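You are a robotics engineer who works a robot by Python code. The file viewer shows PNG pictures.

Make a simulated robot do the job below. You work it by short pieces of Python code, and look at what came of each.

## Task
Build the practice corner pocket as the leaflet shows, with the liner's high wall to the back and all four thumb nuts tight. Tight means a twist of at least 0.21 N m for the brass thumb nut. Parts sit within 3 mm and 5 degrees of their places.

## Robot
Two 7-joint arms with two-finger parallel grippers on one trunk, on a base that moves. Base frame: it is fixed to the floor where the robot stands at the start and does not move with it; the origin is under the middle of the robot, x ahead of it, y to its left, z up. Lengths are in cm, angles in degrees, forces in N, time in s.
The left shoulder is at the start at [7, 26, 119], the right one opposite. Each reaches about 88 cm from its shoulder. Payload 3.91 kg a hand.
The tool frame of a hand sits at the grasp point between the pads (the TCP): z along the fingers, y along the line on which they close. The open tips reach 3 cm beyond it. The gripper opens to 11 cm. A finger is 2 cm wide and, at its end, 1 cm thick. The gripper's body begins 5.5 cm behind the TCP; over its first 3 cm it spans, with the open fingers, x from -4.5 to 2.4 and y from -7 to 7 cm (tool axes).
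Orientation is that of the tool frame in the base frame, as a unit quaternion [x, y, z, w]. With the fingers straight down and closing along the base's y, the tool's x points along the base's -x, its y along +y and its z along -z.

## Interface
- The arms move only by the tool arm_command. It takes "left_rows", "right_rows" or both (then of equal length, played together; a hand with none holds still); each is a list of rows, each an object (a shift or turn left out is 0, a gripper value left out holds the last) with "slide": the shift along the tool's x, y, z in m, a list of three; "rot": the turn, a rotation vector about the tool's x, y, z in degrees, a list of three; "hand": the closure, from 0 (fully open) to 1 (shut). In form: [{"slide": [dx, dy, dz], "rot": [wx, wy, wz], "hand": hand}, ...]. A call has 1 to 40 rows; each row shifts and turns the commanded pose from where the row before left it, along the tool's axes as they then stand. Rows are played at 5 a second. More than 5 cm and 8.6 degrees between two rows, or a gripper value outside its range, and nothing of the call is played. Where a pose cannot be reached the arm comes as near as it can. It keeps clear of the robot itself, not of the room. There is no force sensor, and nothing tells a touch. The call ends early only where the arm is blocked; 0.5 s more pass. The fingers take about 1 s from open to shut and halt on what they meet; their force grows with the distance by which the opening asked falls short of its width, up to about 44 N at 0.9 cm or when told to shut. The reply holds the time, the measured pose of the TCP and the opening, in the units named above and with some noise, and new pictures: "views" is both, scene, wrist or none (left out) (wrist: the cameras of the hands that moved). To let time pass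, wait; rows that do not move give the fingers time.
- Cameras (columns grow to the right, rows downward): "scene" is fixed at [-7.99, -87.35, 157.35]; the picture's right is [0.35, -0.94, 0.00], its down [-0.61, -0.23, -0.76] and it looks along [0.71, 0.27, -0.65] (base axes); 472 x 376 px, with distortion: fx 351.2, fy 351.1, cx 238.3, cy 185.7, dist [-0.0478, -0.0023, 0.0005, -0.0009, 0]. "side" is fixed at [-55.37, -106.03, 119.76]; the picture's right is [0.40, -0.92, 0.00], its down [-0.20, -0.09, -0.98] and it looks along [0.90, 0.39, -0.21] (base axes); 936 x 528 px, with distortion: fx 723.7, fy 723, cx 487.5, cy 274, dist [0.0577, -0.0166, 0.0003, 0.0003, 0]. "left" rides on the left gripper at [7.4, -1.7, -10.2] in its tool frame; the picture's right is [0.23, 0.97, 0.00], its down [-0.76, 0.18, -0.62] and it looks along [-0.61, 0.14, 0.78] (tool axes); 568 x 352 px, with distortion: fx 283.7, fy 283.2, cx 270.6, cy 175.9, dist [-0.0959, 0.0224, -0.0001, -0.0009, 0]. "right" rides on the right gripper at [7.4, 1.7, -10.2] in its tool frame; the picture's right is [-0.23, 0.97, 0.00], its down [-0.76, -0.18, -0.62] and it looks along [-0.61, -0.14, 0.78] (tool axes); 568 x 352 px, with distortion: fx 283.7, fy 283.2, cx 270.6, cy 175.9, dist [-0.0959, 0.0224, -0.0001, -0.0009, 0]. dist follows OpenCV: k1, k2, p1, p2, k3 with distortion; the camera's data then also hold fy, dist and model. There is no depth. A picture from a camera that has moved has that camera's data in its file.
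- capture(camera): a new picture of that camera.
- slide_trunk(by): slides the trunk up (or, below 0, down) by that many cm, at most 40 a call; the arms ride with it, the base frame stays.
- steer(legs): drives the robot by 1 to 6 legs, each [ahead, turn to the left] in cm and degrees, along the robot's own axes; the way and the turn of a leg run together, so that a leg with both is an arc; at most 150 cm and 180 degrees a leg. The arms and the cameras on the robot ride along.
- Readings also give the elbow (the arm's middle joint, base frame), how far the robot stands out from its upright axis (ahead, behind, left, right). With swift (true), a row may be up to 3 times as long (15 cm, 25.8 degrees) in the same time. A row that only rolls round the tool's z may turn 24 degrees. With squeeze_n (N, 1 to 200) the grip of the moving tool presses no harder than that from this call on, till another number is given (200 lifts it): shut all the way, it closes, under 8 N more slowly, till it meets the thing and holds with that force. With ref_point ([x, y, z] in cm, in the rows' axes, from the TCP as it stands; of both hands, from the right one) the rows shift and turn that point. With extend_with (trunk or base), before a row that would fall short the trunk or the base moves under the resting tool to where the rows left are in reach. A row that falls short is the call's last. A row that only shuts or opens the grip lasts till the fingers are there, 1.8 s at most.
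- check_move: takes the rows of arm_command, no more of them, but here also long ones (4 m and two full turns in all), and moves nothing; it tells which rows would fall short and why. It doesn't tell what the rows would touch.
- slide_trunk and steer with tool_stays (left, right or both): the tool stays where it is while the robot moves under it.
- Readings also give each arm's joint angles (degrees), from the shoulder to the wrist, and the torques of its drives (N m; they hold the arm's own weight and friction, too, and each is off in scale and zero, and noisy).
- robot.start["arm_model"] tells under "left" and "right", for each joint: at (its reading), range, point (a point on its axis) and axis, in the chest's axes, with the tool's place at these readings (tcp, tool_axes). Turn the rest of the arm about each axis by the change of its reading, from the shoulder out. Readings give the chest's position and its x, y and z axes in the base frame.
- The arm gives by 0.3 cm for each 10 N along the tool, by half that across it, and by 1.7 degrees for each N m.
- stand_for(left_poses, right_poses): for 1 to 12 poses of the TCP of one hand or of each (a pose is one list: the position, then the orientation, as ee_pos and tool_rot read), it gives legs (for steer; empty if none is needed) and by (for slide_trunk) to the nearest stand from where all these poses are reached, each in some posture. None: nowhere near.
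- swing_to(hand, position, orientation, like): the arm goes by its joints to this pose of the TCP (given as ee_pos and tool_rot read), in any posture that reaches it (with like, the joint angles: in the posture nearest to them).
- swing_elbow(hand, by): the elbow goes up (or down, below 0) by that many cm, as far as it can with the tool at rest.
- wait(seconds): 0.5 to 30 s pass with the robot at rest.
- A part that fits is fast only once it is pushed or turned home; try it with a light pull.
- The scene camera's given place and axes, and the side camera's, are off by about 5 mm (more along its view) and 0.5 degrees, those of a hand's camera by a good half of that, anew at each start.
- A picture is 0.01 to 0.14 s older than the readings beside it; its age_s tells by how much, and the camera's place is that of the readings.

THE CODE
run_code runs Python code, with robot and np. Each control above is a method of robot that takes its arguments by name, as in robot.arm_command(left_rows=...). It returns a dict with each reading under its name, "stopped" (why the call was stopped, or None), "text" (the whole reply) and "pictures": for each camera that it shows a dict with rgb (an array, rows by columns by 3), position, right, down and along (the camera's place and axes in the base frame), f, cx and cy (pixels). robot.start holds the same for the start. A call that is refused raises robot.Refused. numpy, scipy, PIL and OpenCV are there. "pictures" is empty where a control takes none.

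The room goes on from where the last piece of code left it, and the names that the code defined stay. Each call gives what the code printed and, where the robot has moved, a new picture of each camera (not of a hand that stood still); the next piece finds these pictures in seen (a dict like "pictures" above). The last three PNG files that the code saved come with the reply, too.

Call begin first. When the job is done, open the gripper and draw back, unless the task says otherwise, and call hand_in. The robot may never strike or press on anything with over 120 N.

Request:
begin()

```text
The code runs in /workdir/runs/start0.
t: 0.0
left_ee_pos: [54.09, -0.24, 108.7]
left_tool_rot: [0.001, 1.0, 0.0, 0.0]
left_opening: 11.0
left_joint angles: [116.5, -4.1, -103.3, 73.0, -83.6, 29.7, 165.7]
left_joint torques: [22.99, 4.45, 5.69, -3.97, 0.3, -0.03, 0.05]
left_elbow: [40.95, 20.35, 135.12]
right_ee_pos: [39.62, -48.56, 114.09]
right_tool_rot: [0.0, 1.0, 0.0, -0.001]
right_opening: 11.0
right_joint angles: [-11.9, 132.4, 14.5, 113.3, -69.7, 36.8, 130.3]
right_joint torques: [9.93, 13.21, 5.42, -4.62, -0.03, -0.06, 0.01]
right_elbow: [15.44, -53.43, 144.0]
trunk travel left (down, up): [-70.0, 24.0]
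robot x, y, heading: [-0.17, 0.17, 0.1]
stands out: [59.0, 28.4, 32.3, 61.8]
chest position: [0.05, 0.03, 119.0]
chest axes: [[1.0, 0.0, -0.0002], [0.0, 1.0, 0.0002], [0.0002, -0.0002, 1.0]]
at 0 s; pictures: scene, right, left, side
```

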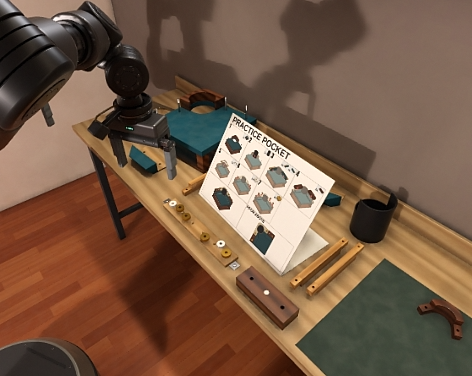

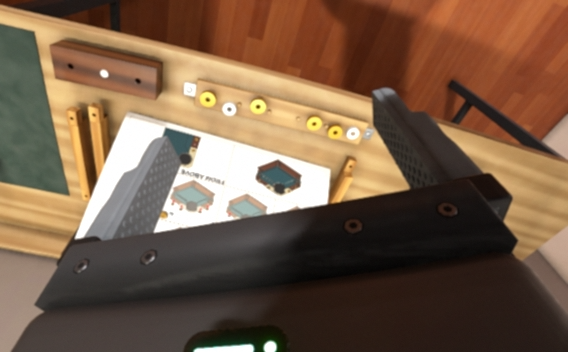

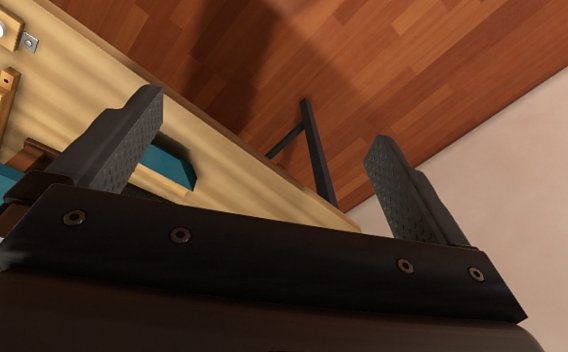

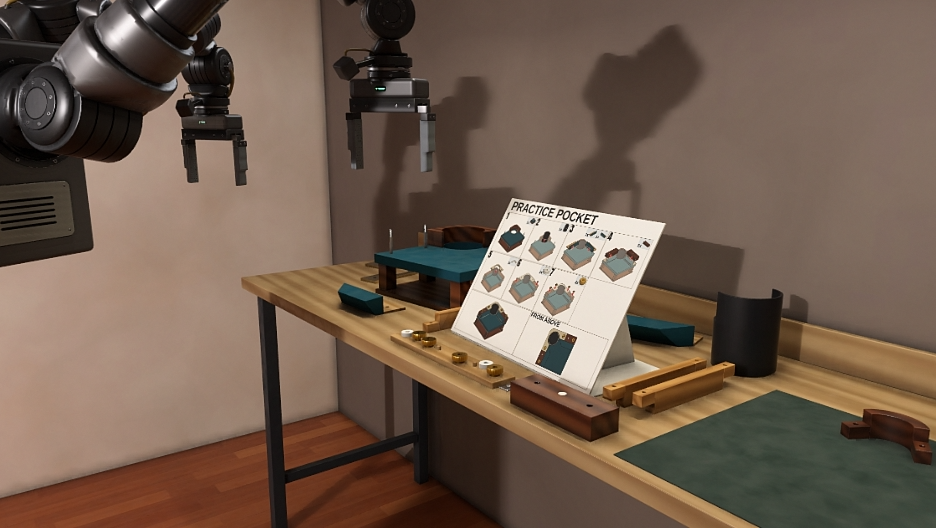

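```python
import numpy as np, cv2
from PIL import Image
print(robot.start.keys())
for k,v in robot.start.items():
    if k not in ('pictures','text'): print(k, v)
for k,p in robot.start['pictures'].items():
    print(k, {a:(b if a!='rgb' else b.shape) for a,b in p.items()})
s=robot.start['pictures']['side']['rgb']
Image.fromarray(s[180:410,440:680]).resize((1200,1150),Image.LANCZOS).save('a.png')
s=robot.start['pictures']['scene']['rgb']
Image.fromarray(s).resize((472*3,376*3),Image.LANCZOS).save('b.png')
```

```text
dict_keys(['stopped', 'text', 't', 'left_ee_pos', 'left_tool_rot', 'left_opening', 'left_joint angles', 'left_joint torques', 'left_elbow', 'right_ee_pos', 'right_tool_rot', 'right_opening', 'right_joint angles', 'right_joint torques', 'right_elbow', 'trunk travel left (down, up)', 'robot x, y, heading', 'stands out', 'chest position', 'chest axes', 'pictures', 'arm_model'])
stopped None
t 0.0
left_ee_pos [54.09, -0.24, 108.7]
left_tool_rot [0.001, 1.0, 0.0, 0.0]
left_opening 11.0
left_joint angles [116.5, -4.1, -103.3, 73.0, -83.6, 29.7, 165.7]
left_joint torques [22.99, 4.45, 5.69, -3.97, 0.3, -0.03, 0.05]
left_elbow [40.95, 20.35, 135.12]
right_ee_pos [39.62, -48.56, 114.09]
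right_tool_rot [0.0, 1.0, 0.0, -0.001]
right_opening 11.0
right_joint angles [-11.9, 132.4, 14.5, 113.3, -69.7, 36.8, 130.3]
right_joint torques [9.93, 13.21, 5.42, -4.62, -0.03, -0.06, 0.01]
right_elbow [15.44, -53.43, 144.0]
trunk travel left (down, up) [-70.0, 24.0]
robot x, y, heading [-0.17, 0.17, 0.1]
stands out [59.0, 28.4, 32.3, 61.8]
chest position [0.05, 0.03, 119.0]
chest axes [[1.0, 0.0, -0.0002], [0.0, 1.0, 0.0002], [0.0002, -0.0002, 1.0]]
arm_model {'left': {'at': [116.54, -4.14, -103.26, 73.01, -83.65, 29.7, 165.7], 'range': [[-66.0, 170.0], [-23.0, 147.0], [-147.0, 147.0], [2.0, 144.0], [-84.0, 84.0], [-115.0, 115.0], [-172.0, 172.0]], 'point': [[6.98, 18.81, 0.0], [6.98, 26.04, 0.0], [17.11, 25.22, 5.06], [40.87, 20.3, 16.14], [50.41, -1.07, 15.45], [54.13, -0.12, 8.72], [54.13, -0.12, 3.22]], 'axis': [[0.0, -1.0, 0.0002], [-0.447, 0.0002, 0.8946], [-0.8922, 0.0721, -0.4458], [0.4499, 0.2286, -0.8633], [-0.8417, -0.2147, -0.4954], [-0.247, 0.969, -0.0002], [0.0001, 0.0003, 1.0]], 'slides': [False, False, False, False, False, False, False], 'tcp': [54.13, -0.12, -10.28], 'tool_axes': [[-1.0, 0.0, 0.0001], [0.0, 1.0, -0.0003], [-0.0001, -0.0003, -1.0]]}, 'right': {'at': [-11.91, 132.4, 14.55, 113.29, -69.71, 36.79, 130.26], 'range': [[-66.0, 170.0], [-23.0, 147.0], [-147.0, 147.0], [2.0, 144.0], [-84.0, 84.0], [-115.0, 115.0], [-172.0, 172.0]], 'point': [[6.98, -18.75, 0.01], [6.98, -25.99, 0.01], [8.56, -34.37, 7.51], [15.3, -53.4, 24.93], [36.63, -44.91, 20.35], [39.63, -48.46, 14.14], [39.63, -48.46, 8.64]], 'axis': [[0.0, -1.0, 0.0002], [-0.9785, 0.0, 0.2062], [0.1391, -0.7383, 0.6599], [-0.0983, 0.6528, 0.7511], [0.5173, -0.6112, 0.599], [0.7633, 0.6461, 0.0001], [0.0002, -0.0001, -1.0]], 'slides': [False, False, False, False, False, False, False], 'tcp':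 [39.64, -48.46, -4.86], 'tool_axes': [[-1.0, 0.0003, -0.0002], [0.0003, 1.0, -0.0001], [0.0002, -0.0001, -1.0]]}}
scene {'position': array([ -7.99, -87.35, 157.35]), 'right': array([ 0.3499, -0.9368,  0.    ]), 'down': array([-0.6063, -0.2265, -0.7623]), 'along': array([ 0.7141,  0.2668, -0.6472]), 'f': 351.2, 'cx': 238.3, 'cy': 185.7, 'fy': 351.1, 'dist': array([-0.0478, -0.0023,  0.0005, -0.0009,  0.    ]), 'model': 'radial', 'age_s': 0.039, 'rgb': (376, 472, 3)}
right {'position': array([ 32.21, -46.76, 124.43]), 'right': array([ 2.277e-01,  9.738e-01, -6.000e-04]), 'down': array([ 0.7618, -0.1777,  0.623 ]), 'along': array([ 0.6067, -0.1423, -0.7822]), 'f': 283.7, 'cx': 270.6, 'cy': 175.9, 'fy': 283.2, 'dist': array([-0.0959,  0.0224, -0.0001, -0.0009,  0.    ]), 'model': 'radial', 'age_s': 0.04, 'rgb': (352, 568, 3)}
left {'position': array([ 46.69,  -1.75, 118.79]), 'right': array([-0.2273,  0.9739, -0.0015]), 'down': array([0.7611, 0.1786, 0.6235]), 'along': array([ 0.6075,  0.1405, -0.7818]), 'f': 283.7, 'cx': 270.6, 'cy': 175.9, 'fy': 283.2, 'dist': array([-0.0959,  0.0224, -0.0001, -0.0009,  0.    ]), 'model': 'radial', 'age_s': 0.044, 'rgb': (352, 568, 3)}
side {'position': array([ -55.37, -106.03,  119.76]), 'right': array([ 0.3991, -0.9169,  0.    ]), 'down': array([-0.1958, -0.0852, -0.9769]), 'along': array([ 0.8958,  0.3899, -0.2135]), 'f': 723.7, 'cx': 487.5, 'cy': 274.0, 'fy': 723.0, 'dist': array([ 0.0577, -0.0166,  0.0003,  0.0003,  0.    ]), 'model': 'radial', 'age_s': 0.068, 'rgb': (528, 936, 3)}
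at 0 s; pictures: a.png, b.png
```

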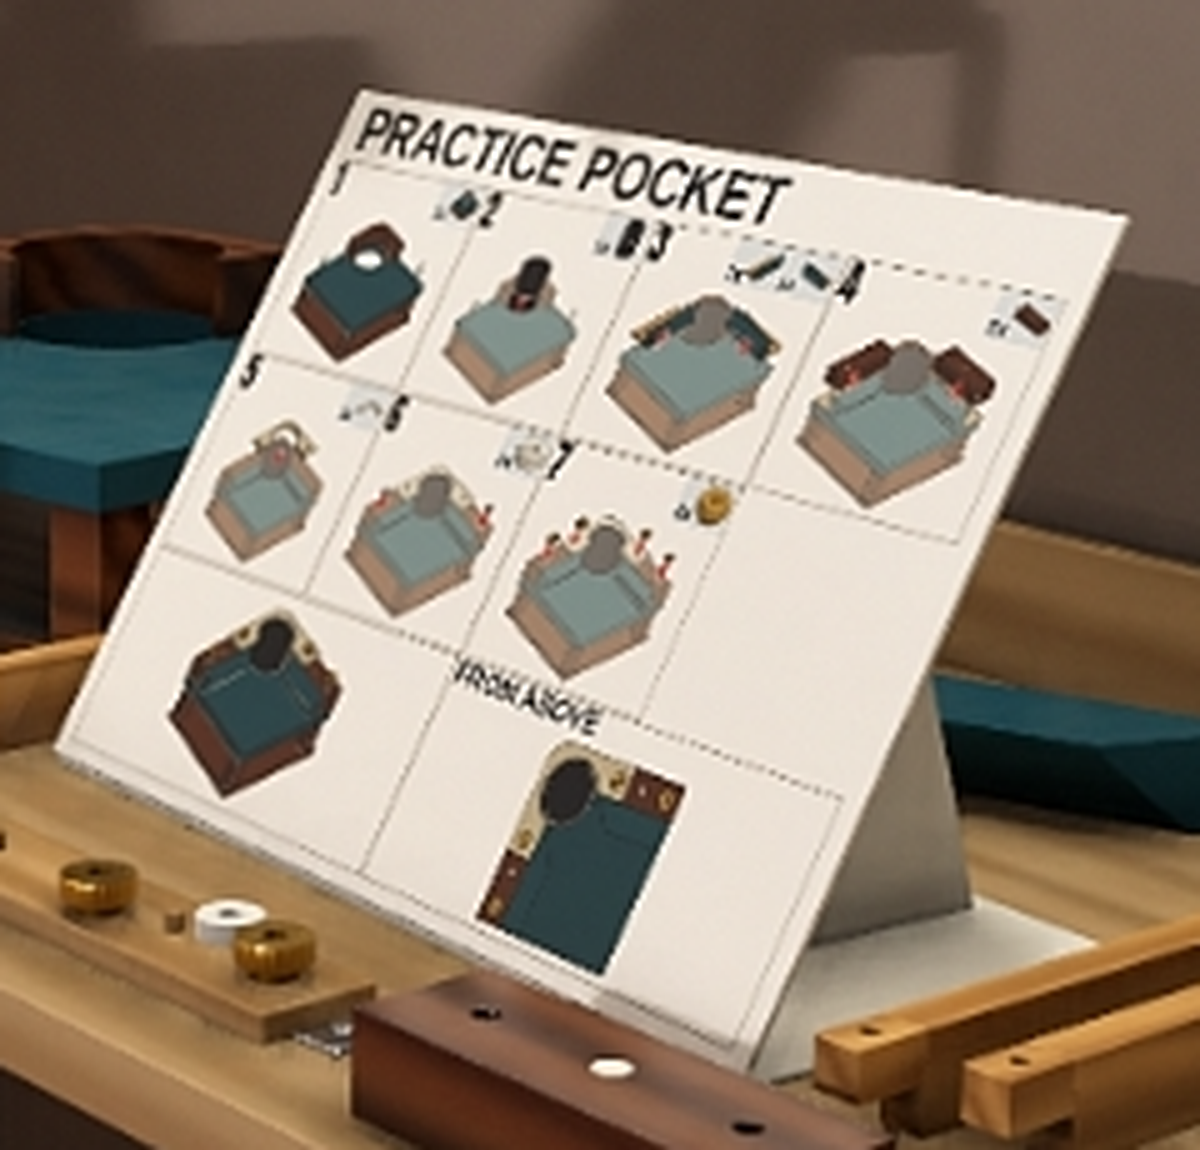

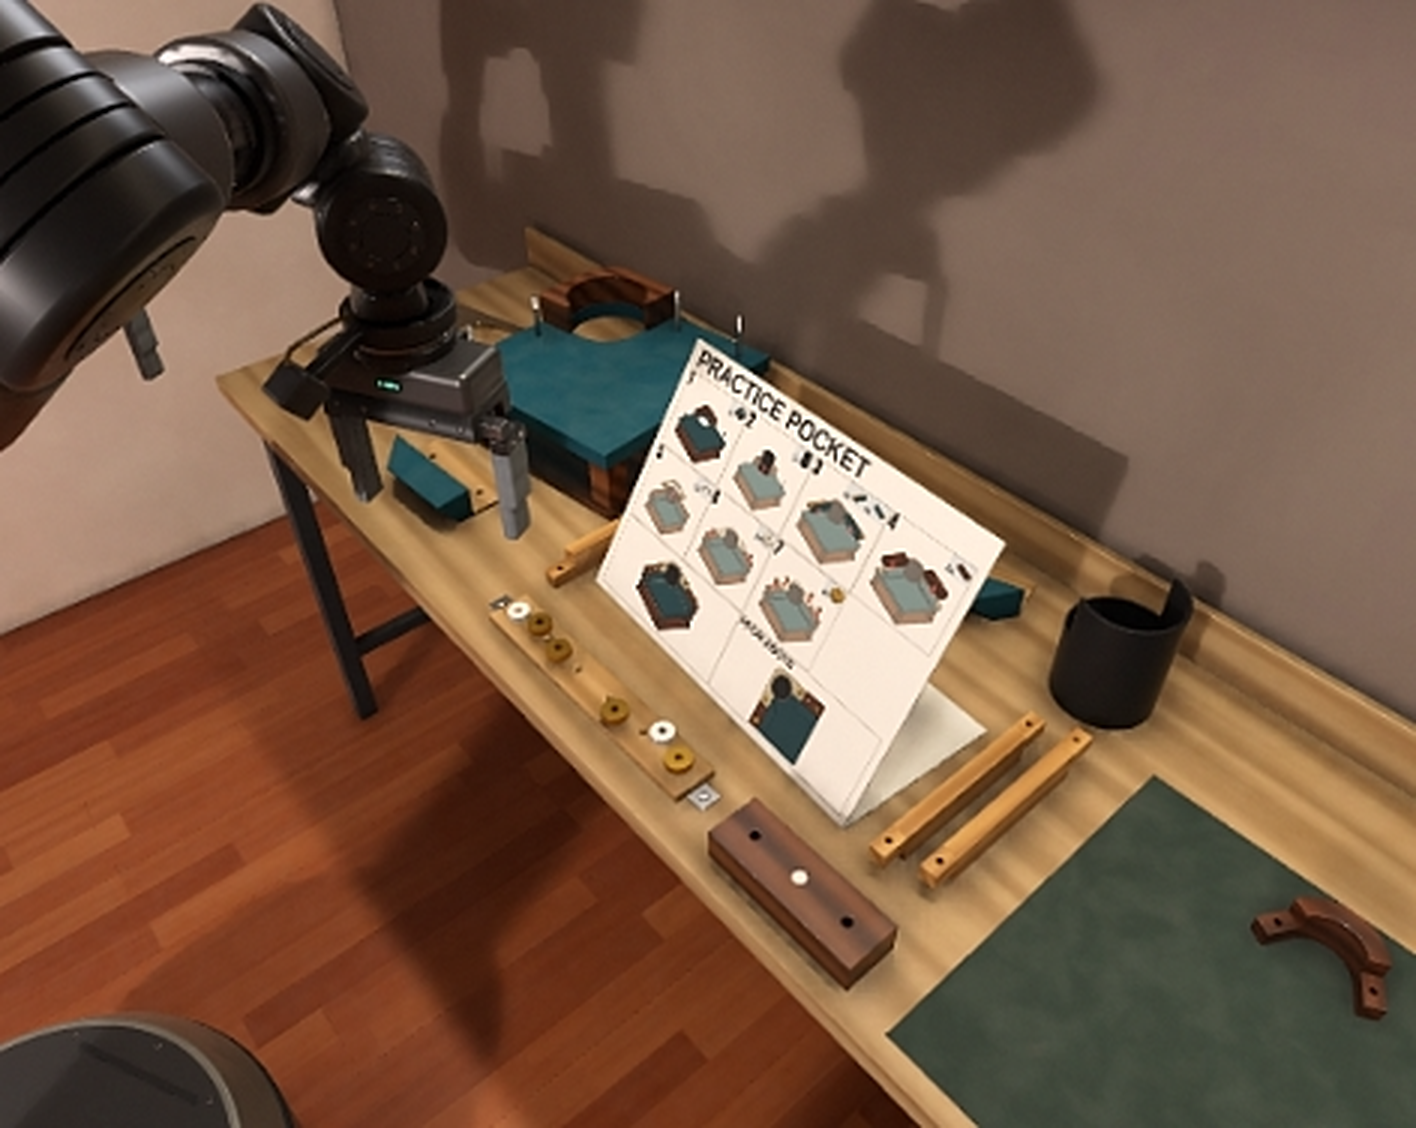

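```python
from scipy.spatial.transform import Rotation as Rot
import time, pickle
def Kof(p): return np.array([[p['f'],0,p['cx']],[0,p.get('fy',p['f']),p['cy']],[0,0,1.]])
def Rof(p):
    M=np.array([p['right'],p['down'],p['along']],float)
    u,_,vt=np.linalg.svd(M); return u@vt
def ray(p,uv):
    n=cv2.undistortPointsIter(np.array([[uv]],float),Kof(p),np.array(p['dist'],float),None,None,(cv2.TERM_CRITERIA_COUNT|cv2.TERM_CRITERIA_EPS,50,1e-9))[0,0]
    d=Rof(p).T@np.array([n[0],n[1],1]); return np.array(p['position'],float), d/np.linalg.norm(d)
def proj(p,P):
    P=np.atleast_2d(np.array(P,float)); c=(P-np.array(p['position']))@Rof(p).T
    uv,_=cv2.projectPoints(c,np.zeros(3),np.zeros(3),Kof(p),np.array(p['dist'],float)); return uv[:,0,:]
def onz(p,uv,z):
    o,d=ray(p,uv); return o+d*(z-o[2])/d[2]
def tri(*obs):
    A=np.zeros((3,3));b=np.zeros(3);rs=[]
    for p,uv in obs:
        o,d=ray(p,uv); M=np.eye(3)-np.outer(d,d);A+=M;b+=M@o;rs.append((o,M))
    X=np.linalg.solve(A,b); return X,[round(float(np.linalg.norm(M@(X-o))),2) for o,M in rs]
np.set_printoptions(precision=2,suppress=True,linewidth=160)
P0=robot.start['pictures']; sc=P0['scene']; sd=P0['side']; r0=P0['right']
for n,a,b in [('leaf TL',(697/3,339/3),(512,198)),('leaf TR',(1004/3,543/3),(666,223)),('leaf BR',(845/3,826/3),(589,396)),('leaf BL',(597/3,581/3),(451,330)),
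  ('rail dot',(799/3,877/3),(562,393)),('mat c',(888/3,1033/3),(614,455)),('mat c2',(1154/3,775/3),(777,390)),('base front',(605/3,458/3),(461,273)),('table corner',(217/3,378/3),(241,277)),
  ('stud',(536/3,298/3),(425,224)),('nut',(678/3,757/3),(495,368))]:
    print(n,*tri((sc,a),(sd,b)))
Image.fromarray(sd['rgb'][190:420,230:540]).resize((1240,920),Image.LANCZOS).save('a.png')
Image.fromarray(sd['rgb'][270:500,600:936]).resize((1344,920),Image.LANCZOS).save('b.png')
```

```text
leaf TL [ 84.57 -50.72 103.07] [0.04, 0.04]
leaf TR [ 61.92 -86.26 102.92] [0.1, 0.1]
leaf BR [ 49.51 -78.16  76.7 ] [0.36, 0.36]
leaf BL [ 71.83 -42.82  77.03] [0.25, 0.25]
rail dot [ 40.88 -76.33  80.03] [0.27, 0.27]
mat c [ 32.27 -86.39  76.18] [0.37, 0.37]
mat c2 [  65.84 -104.73   76.18] [0.3, 0.3]
base front [ 82.31 -39.9   86.62] [0.03, 0.03]
table corner [93.16 30.26 77.17] [0.41, 0.41]
stud [104.66 -19.46  93.04] [0.28, 0.28]
nut [ 50.17 -61.68  78.7 ] [0.21, 0.21]
at 0 s; pictures: a.png, b.png
```

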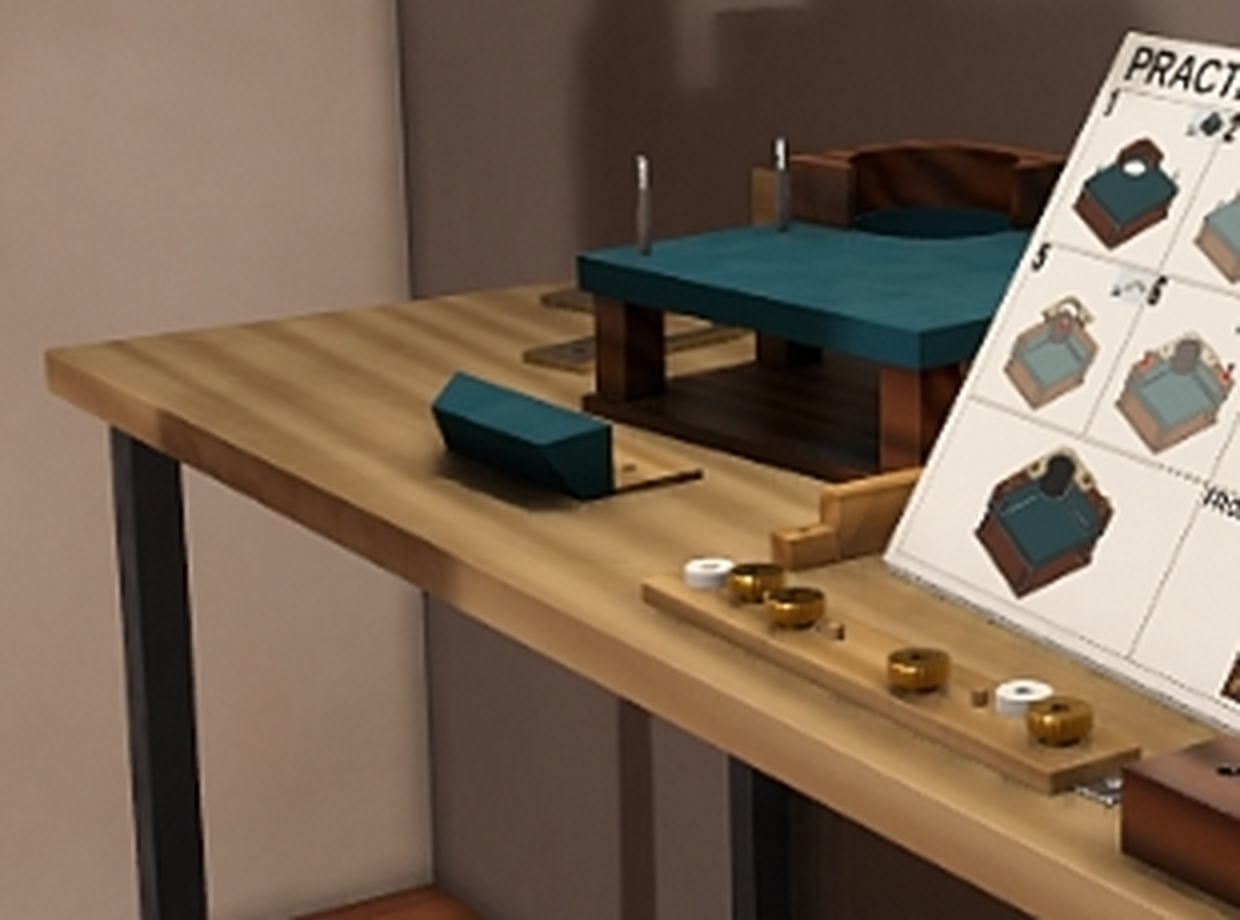

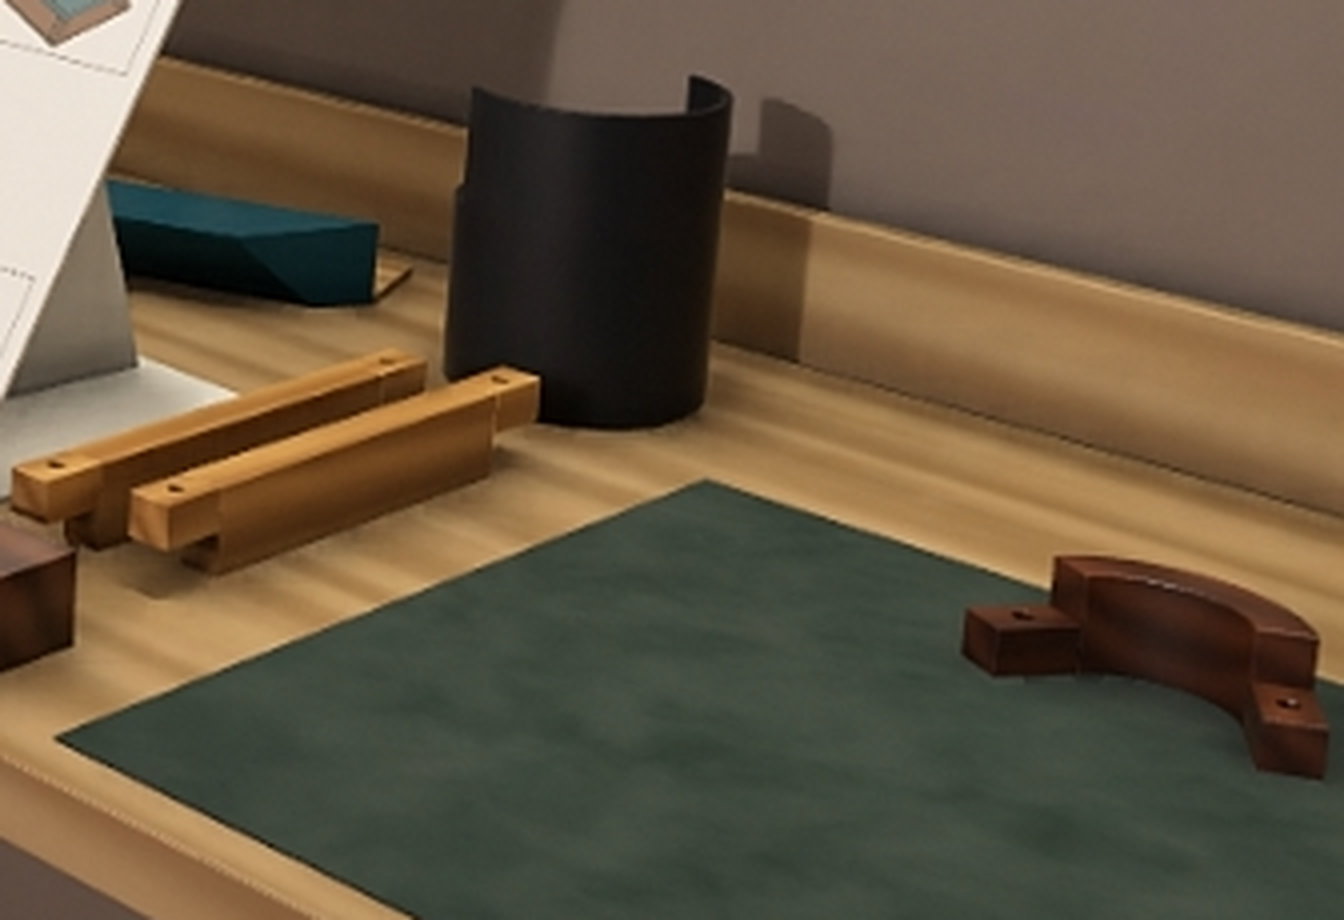

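```python
a=onz(sd,(241,277),76.5); b=onz(sd,(600+0/4,270+755/4),76.5); c=onz(sd,(600+410/4,270+915/4),76.5)
print(a,b,c, np.degrees(np.arctan2(*(a-c)[[1,0]])))
m1=onz(sd,(614,455),76.5);m2=onz(sd,(777,390),76.5);print(m1,m2,np.degrees(np.arctan2(*(m2-m1)[[1,0]])))
m1=onz(sc,(888/3,1033/3),76.5);m2=onz(sc,(1154/3,775/3),76.5);print(m1,m2,np.degrees(np.arctan2(*(m2-m1)[[1,0]])))
a=onz(sc,(217/3,378/3),76.5);c=onz(sc,(905/3,1110/3),76.5);print(a,c,np.degrees(np.arctan2(*(a-c)[[1,0]])))
TH=np.radians(-30.0)
U=np.array([np.cos(TH),np.sin(TH),0]);V=np.array([-np.sin(TH),np.cos(TH),0]);Z=np.array([0,0,1.])
def W(u,v,z): return u*U+v*V+z*Z
def B(P): P=np.array(P); return np.stack([P@U,P@V,P[...,2]],-1)
def ortho(p,z,ur,vr,s=8,grid=10):
    us=np.arange(ur[1],ur[0],-1/s);vs=np.arange(vr[1],vr[0],-1/s)
    uu,vv=np.meshgrid(us,vs,indexing='ij')
    P=uu[...,None]*U+vv[...,None]*V+z*Z
    c=(P.reshape(-1,3)-p['position'])@Rof(p).T
    x=c[:,0]/c[:,2];y=c[:,1]/c[:,2];r2=x*x+y*y;k=p['dist']
    d=1+k[0]*r2+k[1]*r2*r2
    xd=x*d+2*k[2]*x*y+k[3]*(r2+2*x*x);yd=y*d+k[2]*(r2+2*y*y)+2*k[3]*x*y
    mx=(p['f']*xd+p['cx']);my=(p['fy']*yd+p['cy']);bad=(c[:,2]<=0)|(r2>2.5);mx[bad]=-10
    im=cv2.remap(p['rgb'],mx.reshape(uu.shape).astype('f4'),my.reshape(uu.shape).astype('f4'),cv2.INTER_CUBIC)
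    if grid:
        ov=im.copy()
        for u in np.arange(np.ceil(ur[0]/grid)*grid,ur[1],grid):
            y=int(round((ur[1]-u)*s));cv2.line(ov,(0,y),(im.shape[1],y),(255,255,255),1)
        for v in np.arange(np.ceil(vr[0]/grid)*grid,vr[1],grid):
            x=int(round((vr[1]-v)*s));cv2.line(ov,(x,0),(x,im.shape[0]),(255,255,255),1)
        im=cv2.addWeighted(ov,0.3,im,0.7,0)
        for u in np.arange(np.ceil(ur[0]/grid)*grid,ur[1],grid):
            y=int(round((ur[1]-u)*s));cv2.putText(im,'%g'%u,(0,y),0,0.4,(0,255,0),1)
        for v in np.arange(np.ceil(vr[0]/grid)*grid,vr[1],grid):
            x=int(round((vr[1]-v)*s));cv2.putText(im,'%g'%v,(x,10),0,0.4,(0,255,0),1)
    return im
def save(im,n,s=1):
    im=Image.fromarray(np.ascontiguousarray(im))
    if s!=1: im=im.resize((int(im.width*s),int(im.height*s)),Image.LANCZOS)
    im.save(n)
save(ortho(sc,76.5,(55,135),(-110,80),s=7),'a.png')
```

```text
[95.76 33.18 76.5 ] [ 29.65 -84.82  76.5 ] [ 24.82 -98.11  76.5 ] 61.61747902613115
[ 31.43 -86.21  76.5 ] [  64.65 -104.46   76.5 ] -28.787062638117288
[ 32.24 -86.75  76.5 ] [  65.67 -104.95   76.5 ] -28.577052752221842
[94.06 30.73 76.5 ] [ 26.95 -89.33  76.5 ] 60.795215477424016
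at 0 s; pictures: a.png
```

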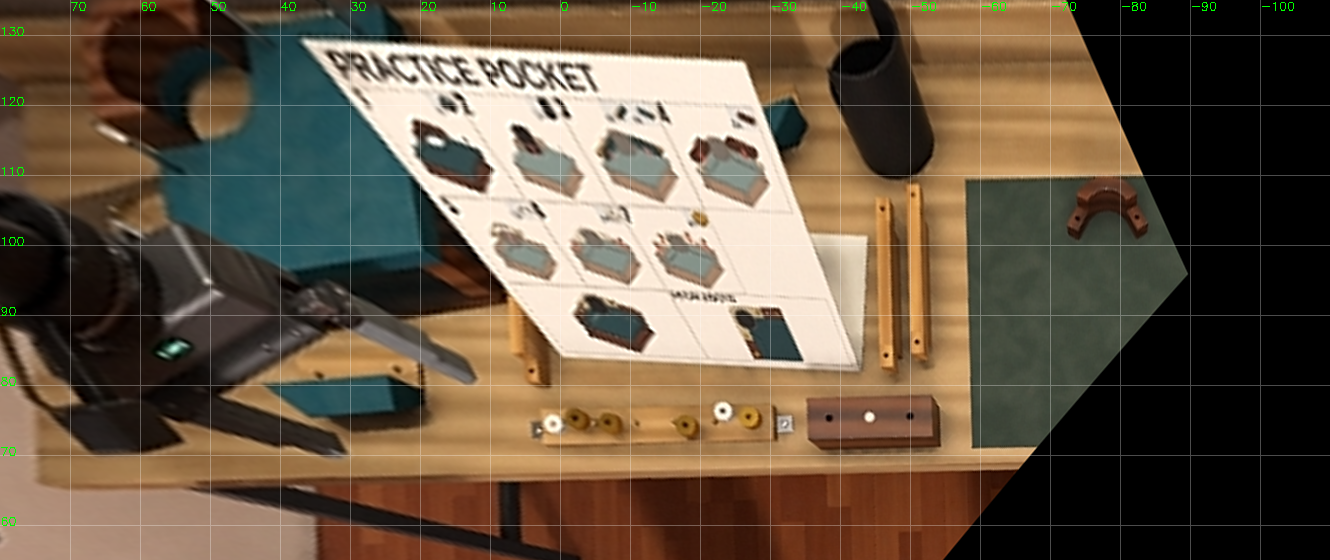

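```python
TH=np.radians(-29.0)
U=np.array([np.cos(TH),np.sin(TH),0]);V=np.array([-np.sin(TH),np.cos(TH),0])
RB=np.array([U,V,Z]).T   # bench axes -> base
S={'r':robot.start}
def upd(r):
    if 'left_ee_pos' in r: S['r']=r
    if r.get('stopped'): print('STOPPED:',r['stopped'])
    return r
def pose(h,r=None):
    r=r or S['r']; return np.array(r[h+'_ee_pos'],float), Rot.from_quat(r[h+'_tool_rot']).as_matrix()
def Rdown(yaw=0,pitch=0,roll=0):
    # bench-relative. yaw 0: closing along v, camera on robot side. pitch>0: fingers point away from camera side (forward)
    R0=np.diag([-1.,1,-1])
    return RB@Rot.from_euler('z',yaw,degrees=True).as_matrix()@Rot.from_euler('y',-pitch,degrees=True).as_matrix()@Rot.from_euler('x',roll,degrees=True).as_matrix()@R0
def ypr(R):
    M=RB.T@R@np.diag([-1.,1,-1]); a=Rot.from_matrix(M).as_euler('ZYX',degrees=True); return np.array([a[0],-a[1],a[2]])
def st(h=None):
    r=S['r']
    for hh in ([h] if h else ['left','right']):
        p,R=pose(hh); print(hh,'uvz',B(p),'ypr',ypr(R),'open',r[hh+'_opening'],'q',r[hh+'_joint angles'],'elb',B(r[hh+'_elbow']))
    if not h:
        x=r['robot x, y, heading'];print('robot uv',B([x[0],x[1],0])[:2],'head',round(x[2]-np.degrees(TH),1),'chest',r['chest position'][2],'t',r['t'],r['stands out'])
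def mkrows(p0,R0,p1,R1,step=4.0,astep=7.5,n=None):
    rv=Rot.from_matrix(R0.T@R1).as_rotvec()
    if n is None: n=max(1,int(np.ceil(np.linalg.norm(p1-p0)/step)),int(np.ceil(np.degrees(np.linalg.norm(rv))/astep)))
    rows=[];R=R0.copy();dR=Rot.from_rotvec(rv/n).as_matrix()
    for i in range(n):
        rows.append({'slide':(R.T@(p1-p0)/n/100).tolist(),'rot':np.degrees(rv/n).tolist()}); R=R@dR
    return rows
def cmd(h,rows,**kw):
    r=None
    for i in range(0,len(rows),40):
        r=upd(robot.arm_command(**{h+'_rows':rows[i:i+40]},**kw))
        if r['stopped']: break
    return r
def go(h,uvz=None,R=None,step=4.0,astep=7.5,check=False,**kw):
    p0,R0=pose(h); p1=p0 if uvz is None else W(*uvz); R1=R0 if R is None else R
    rows=mkrows(p0,R0,p1,R1,step,astep)
    if check: print(robot.check_move(**{h+'_rows':rows[:40]})['text']); return
    r=cmd(h,rows,**kw)
    p,Rm=pose(h); e=np.linalg.norm(p-p1); a=np.degrees(Rot.from_matrix(Rm.T@R1).magnitude())
    if e>0.4 or a>1.5: print('  off by %.2f cm %.1f deg'%(e,a), r['text'][:300] if e>1 else '')
    return r
def cap(c):
    r=robot.capture(camera=c); return r['pictures'][c]
r=upd(robot.steer(legs=[[0,-29]]));print(r['text']);st()
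```

```text
t: 2.0
left_ee_pos: [47.29, -26.53, 108.61]
left_tool_rot: [0.253, 0.968, 0.001, -0.001]
left_opening: 11.0
left_joint angles: [116.5, -4.2, -103.2, 73.0, -83.7, 29.7, 165.7]
left_joint torques: [22.68, 4.41, 5.91, -3.72, 0.42, -0.02, 0.05]
left_elbow: [45.63, -2.46, 135.2]
right_ee_pos: [11.08, -61.6, 114.25]
right_tool_rot: [0.253, 0.968, 0.0, 0.001]
right_opening: 11.0
right_joint angles: [-11.8, 132.4, 14.5, 113.2, -69.7, 36.8, 130.1]
right_joint torques: [9.22, 13.31, 5.41, -4.79, -0.15, -0.03, 0.04]
right_elbow: [-12.74, -54.27, 143.88]
trunk travel left (down, up): [-70.0, 24.0]
robot x, y, heading: [-0.28, 0.27, -29.2]
stands out: [59.1, 28.4, 32.3, 61.6]
chest position: [0.02, 0.06, 118.93]
chest axes: [[0.8724, -0.4887, -0.0007], [0.4887, 0.8724, -0.0007], [0.0009, 0.0003, 1.0]]
left uvz [ 54.22  -0.28 108.61] ypr [-0.29 -0.14  0.08] open 11.0 q [116.5, -4.2, -103.2, 73.0, -83.7, 29.7, 165.7] elb [ 41.1   19.97 135.2 ]
right uvz [ 39.56 -48.5  114.25] ypr [-0.29  0.11  0.03] open 11.0 q [-11.8, 132.4, 14.5, 113.2, -69.7, 36.8, 130.1] elb [ 15.17 -53.64 143.88]
robot uv [-0.38  0.1 ] head -0.2 chest 118.93 t 2.0 [59.1, 28.4, 32.3, 61.6]
at 2 s; pictures: scene, right, left, side
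```

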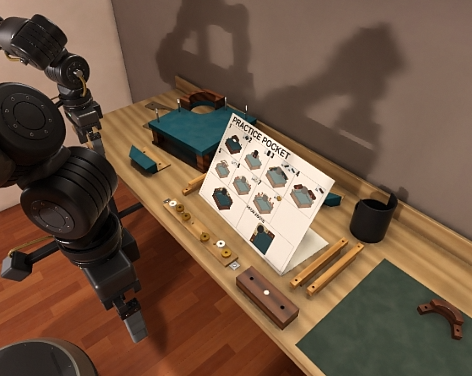

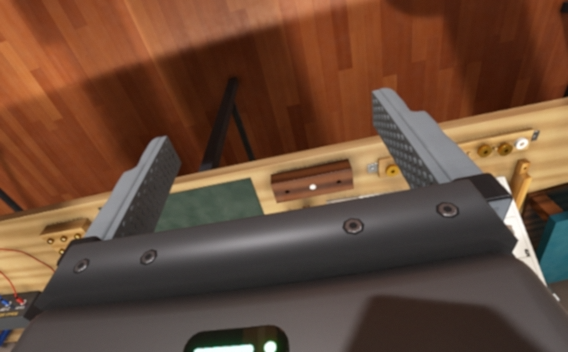

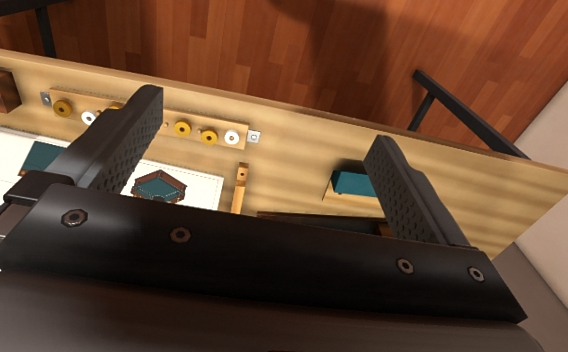

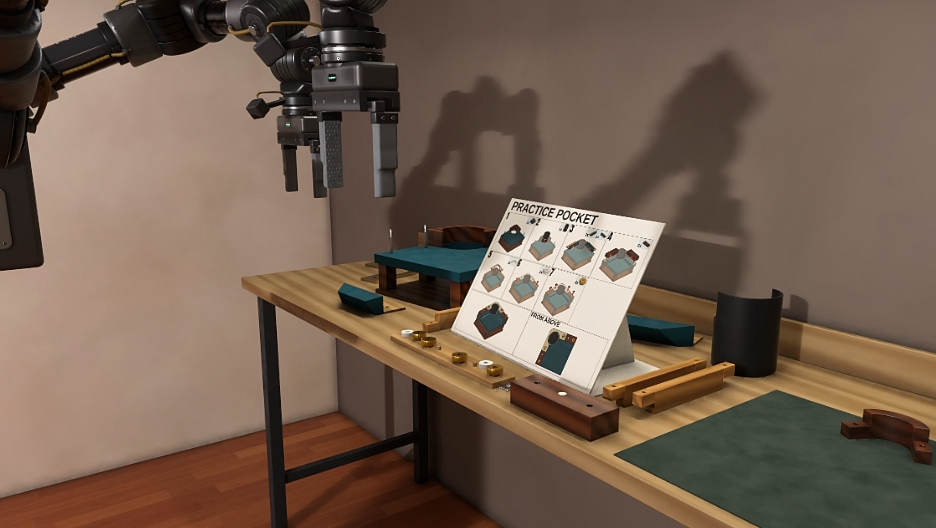

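```python
r=upd(robot.steer(legs=[[25,0]]));st()
CAM={'left':np.array([7.4,-1.7,-10.2]),'right':np.array([7.4,1.7,-10.2])}
def campose_for(h,target,dist,R,uv=(275,110)):
    # TCP (bench coords) so that target lies at pixel uv, dist from camera
    p=P0[h]; R0=Rot.from_quat(robot.start[h+'_tool_rot']).as_matrix()
    d=R@R0.T@ray(p,uv)[1]
    return B(W(*target)-dist*d-R@CAM[h])
TL,TR,BR,BL=[np.array(x) for x in ([84.57,-50.72,103.07],[61.92,-86.26,102.92],[49.51,-78.16,76.7],[71.83,-42.82,77.03])]
print(B(np.array([TL,TR,BR,BL])))
def leafpt(a,b): return TL+(TR-TL)*a+(BL-TL)*b
R=Rdown(-15,36)
t=campose_for('left',B(leafpt(0.5,0.5)),42,R,(275,100));print(t)
go('left',t,R,check=True)
```

```text
left uvz [ 79.54  -1.3  108.63] ypr [-0.91 -0.25  0.05] open 11.0 q [116.5, -4.2, -103.2, 73.0, -83.7, 29.7, 165.7] elb [ 66.56  19.33 135.12]
right uvz [ 64.37 -49.48 114.11] ypr [-0.91 -0.03  0.11] open 11.0 q [-11.9, 132.4, 14.5, 113.2, -69.7, 36.8, 130.1] elb [ 39.7  -54.19 143.86]
robot uv [25.28 -0.33] head -0.9 chest 118.99 t 4.3 [59.1, 28.4, 32.3, 61.8]
[[ 98.56  -3.36 103.07]
 [ 95.98 -45.43 102.92]
 [ 81.2  -44.36  76.7 ]
 [ 83.58  -2.63  77.03]]
[ 66.17 -20.49 107.74]
left hand would fall short: row 2, 3, 4, 5, 6 (row 2: joint 5, 7 at its end (1 is at the shoulder); short by 4.1 cm and 7.0 degrees; no clear posture reaches the last pose from here; it does with the base -20.0 cm ahead and 0.0 to the left and the trunk moved by 15.0; it does with the tool turned by [-9.0, 8.0, -9.0] degrees about the base axes; with extend_with the robot looks for a place from which the rows are in reach)
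at 4 s; pictures: scene, right, left, side
```

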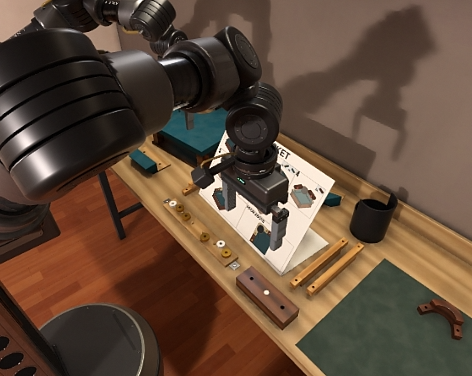

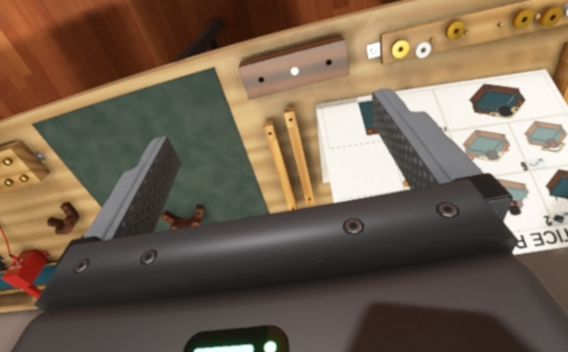

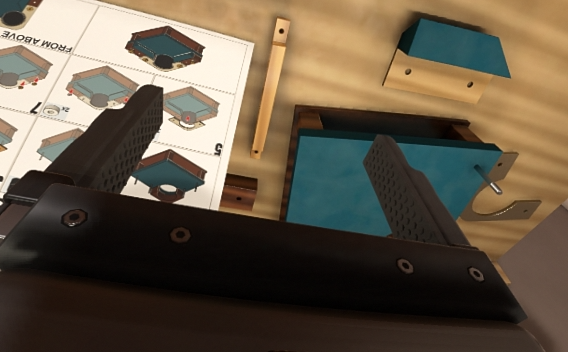

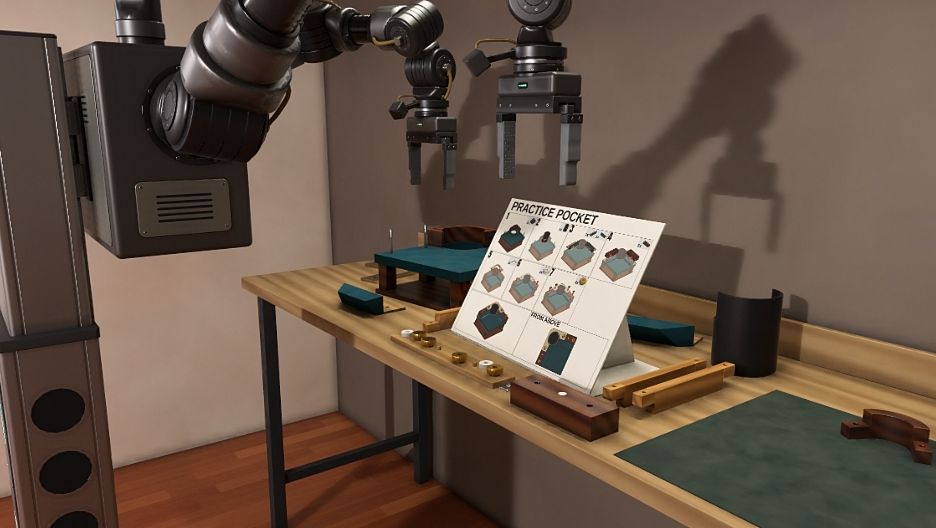

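```python
from scipy.optimize import least_squares
AM=robot.start['arm_model']
def rod(a,t):
    K=np.array([[0,-a[2],a[1]],[a[2],0,-a[0]],[-a[1],a[0],0]]);return np.eye(3)+np.sin(t)*K+(1-np.cos(t))*K@K
MD={h:dict(at=np.array(AM[h]['at']),rng=np.array(AM[h]['range']),pt=np.array(AM[h]['point']),ax=np.array(AM[h]['axis'])/np.linalg.norm(AM[h]['axis'],axis=1)[:,None],tcp=np.array(AM[h]['tcp']),R=np.array(AM[h]['tool_axes']).T) for h in AM}
def chest(r=None):
    r=r or S['r']; return np.array(r['chest position']),np.array(r['chest axes']).T
def fk(h,q,ch=None,full=False):
    m=MD[h];c,Rc=ch or chest();R=Rc.copy();t=c.astype(float).copy();pts=[];axs=[]
    for i in range(7):
        pts.append(R@m['pt'][i]+t);axs.append(R@m['ax'][i])
        Ri=rod(m['ax'][i],np.radians(q[i]-m['at'][i])); t=t+R@(m['pt'][i]-Ri@m['pt'][i]);R=R@Ri
    if full: return R@m['tcp']+t,R@m['R'],np.array(pts),np.array(axs)
    return R@m['tcp']+t,R@m['R']
def ik1(h,p,R,q0,ch=None,it=60,cen=0.0):
    m=MD[h];q=np.array(q0,float);lo=m['rng'][:,0]+1;hi=m['rng'][:,1]-1;mid=(lo+hi)/2;hw=(hi-lo)/2
    for k in range(it):
        P,Rm,pts,axs=fk(h,q,ch,True)
        e=np.r_[p-P,30*Rot.from_matrix(R@Rm.T).as_rotvec()]
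        J=np.r_[np.cross(axs,P-pts).T,30*axs.T]
        Ji=J.T@np.linalg.inv(J@J.T+1.0*np.eye(6))
        dq=np.degrees(Ji@e)
        if cen and k<it-8:
            x=(q-mid)/hw; dq+=(np.eye(7)-Ji@J)@(-cen*x**5*20)
        s=np.abs(dq).max()
        if s>20:dq*=20/s
        q=np.clip(q+dq,lo,hi)
        if s<0.02:break
    P,Rm=fk(h,q,ch);return q,np.linalg.norm(np.r_[p-P,30*Rot.from_matrix(R@Rm.T).as_rotvec()])
def margin(h,q): m=MD[h]; return min((q-m['rng'][:,0]).min(),(m['rng'][:,1]-q).min())
rng=np.random.default_rng(0)
def iks(h,uvz,R,ch=None,n=20,show=True):
    m=MD[h];out=[]
    for i in range(n):
        q0=np.array(S['r'][h+'_joint angles']) if i==0 else rng.uniform(m['rng'][:,0],m['rng'][:,1])*0.8
        q,e=ik1(h,W(*uvz),R,q0,ch,cen=1)
        if e<0.3 and all(np.abs(q-o).max()>20 for o in out): out.append(q)
    out.sort(key=lambda q:-margin(h,q))
    if show:
        for q in out: print(np.round(q),'m%.0f'%margin(h,q),'elb',B(fk(h,q,ch,True)[2][3]))
    return out
for h in ['left','right']:
    print(fk(h,S['r'][h+'_joint angles'])[0],pose(h)[0])
    print(fk(h,np.zeros(7),(np.zeros(3),np.eye(3)),True))
t0=time.time()
print('L');iks('left',t,R);print('L2');iks('left',(78,-15,102),Rdown(-20,36));print('L3');iks('left',(95,25,100),Rdown(0,0));print(time.time()-t0)
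```

```text
[ 69.02 -39.61 108.62] [ 68.94 -39.7  108.63]
(array([  7.  ,  26.02, -87.8 ]), array([[-1., -0.,  0.],
       [-0.,  1., -0.],
       [-0., -0., -1.]]), array([[  6.98,  18.81,   0.  ],
       [  6.98,  26.04,  -0.  ],
       [  6.98,  26.04, -11.36],
       [ 10.09,  26.03, -37.85],
       [  6.99,  26.03, -61.06],
       [  6.99,  26.02, -68.8 ],
       [  6.99,  26.02, -74.3 ]]), array([[ 0., -1.,  0.],
       [ 1.,  0.,  0.],
       [-0.,  0.,  1.],
       [-0., -1.,  0.],
       [ 1.,  0.,  0.],
       [ 0., -1.,  0.],
       [-0.,  0.,  1.]]))
[ 32.45 -74.35 114.08] [ 32.31 -74.48 114.11]
(array([  7.  , -26.01, -87.79]), array([[-1., -0.,  0.],
       [-0.,  1., -0.],
       [-0., -0., -1.]]), array([[  6.98, -18.75,   0.01],
       [  6.98, -25.99,   0.01],
       [  6.98, -26.  , -11.35],
       [ 10.09, -26.  , -37.83],
       [  6.99, -26.01, -61.03],
       [  6.99, -26.01, -68.79],
       [  6.99, -26.01, -74.29]]), array([[ 0., -1.,  0.],
       [-1., -0., -0.],
       [ 0., -0., -1.],
       [ 0., -1.,  0.],
       [-1., -0., -0.],
       [ 0., -1.,  0.],
       [ 0., -0., -1.]]))
L
L2
[  50.  -18.  -56.   96.   26. -112.   19.] m3 elb [60.76 11.18 97.7 ]
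L3
[ 105.    7. -133.   38.  -76.   41.  122.] m8 elb [ 69.95  27.38 127.04]
2.736783266067505
at 4 s; pictures: none, as the robot has not moved
```

```python
r=upd(robot.slide_trunk(by=20));st()
print('L');a=iks('left',(70,15,120),Rdown(0,20))
print('R');b=iks('right',(70,-35,120),Rdown(0,20))
print('L2');iks('left',(78,-15,102),Rdown(-20,36));
```

```text
left uvz [ 79.56  -1.25 128.62] ypr [-0.91 -0.25  0.05] open 11.0 q [116.6, -4.2, -103.3, 73.1, -83.6, 29.8, 165.8] elb [ 66.37  19.22 155.01]
right uvz [ 64.27 -49.28 133.97] ypr [-0.91  0.08  0.14] open 11.0 q [-11.8, 132.3, 14.5, 113.3, -69.8, 36.8, 130.2] elb [ 39.79 -54.24 163.74]
robot uv [25.27 -0.33] head -0.9 chest 139.08 t 7.3 [59.0, 28.4, 32.3, 61.8]
L
R
[-41. 135.  32. 135. -49.  -9. 166.] m6 elb [ 52.13 -52.29 158.23]
[ 120.   56. -115.  136.  -73.   -8.  166.] m6 elb [ 52.75 -56.43 149.53]
[126. -20. 125. 135.  58.  -9. 161.] m3 elb [ 62.79 -16.39 159.03]
[138.  -8. 146. 135.  34. -10. 162.] m1 elb [ 59.42 -23.09 165.2 ]
L2
[ 40. -10. -57.  82. -41. -82.  82.] m13 elb [ 57.64  16.26 111.9 ]
[ 35. -10. -59.  85.  -9. -84.  51.] m13 elb [ 55.03  16.21 109.75]
[ 33. -11. -61.  85.  12. -84.  33.] m12 elb [ 53.91  15.43 109.19]
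at 7 s; pictures: scene, right, left, side
```

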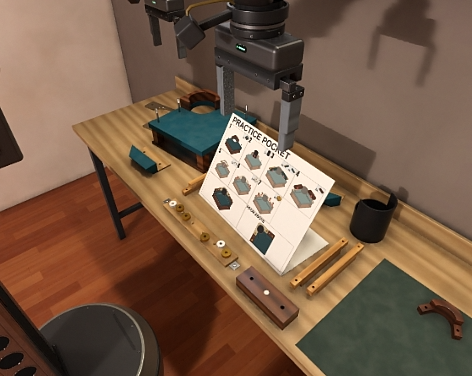

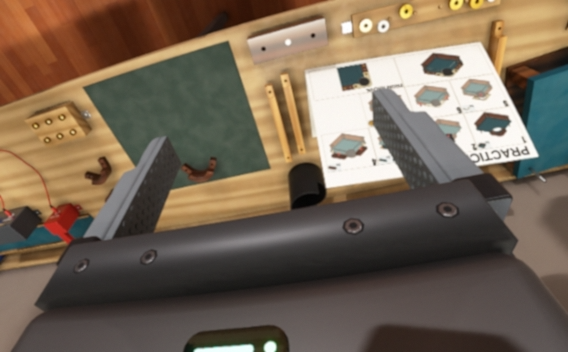

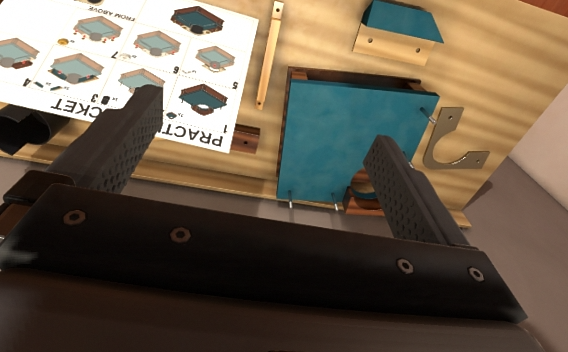

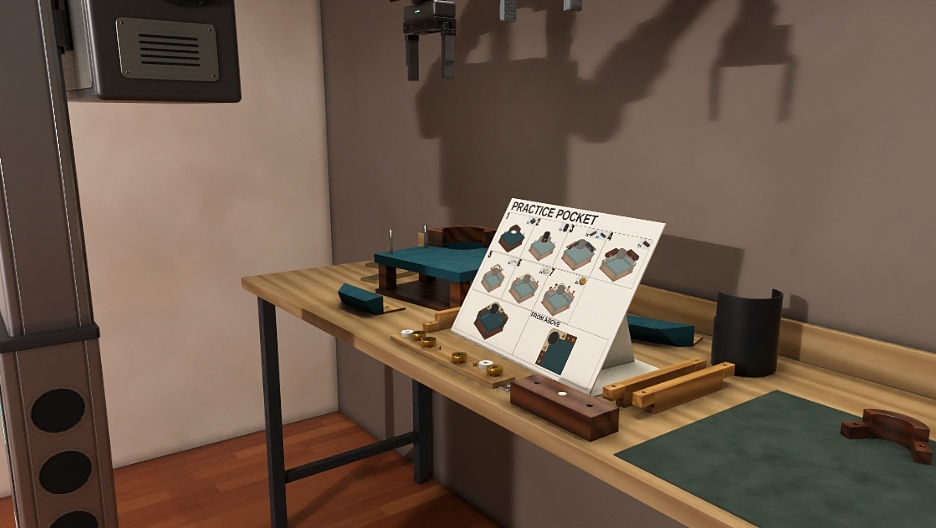

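```python
save(ortho(seen['left'],76.5,(60,135),(-60,80),s=9),'a.png')
save(ortho(seen['right'],76.5,(60,135),(-150,20),s=8),'b.png')
print('L');a=iks('left',(88,20,114),Rdown(0,20))
print('R');b=iks('right',(86,-45,116),Rdown(0,20))
```

```text
L
[  98.   28. -103.   93.  -72.  -12.  155.] m12 elb [ 67.74  40.11 143.06]
R
[  99.   54. -101.   88.  -70.   -6.  123.] m14 elb [ 56.08 -55.58 142.42]
[-58. 135.  34.  93. -42.   6. 136.] m8 elb [ 56.98 -52.08 151.71]
[ 101.  -10.  105.   88.   74.   -8. -168.] m4 elb [ 69.33 -23.4  145.69]
at 7 s; pictures: a.png, b.png
```

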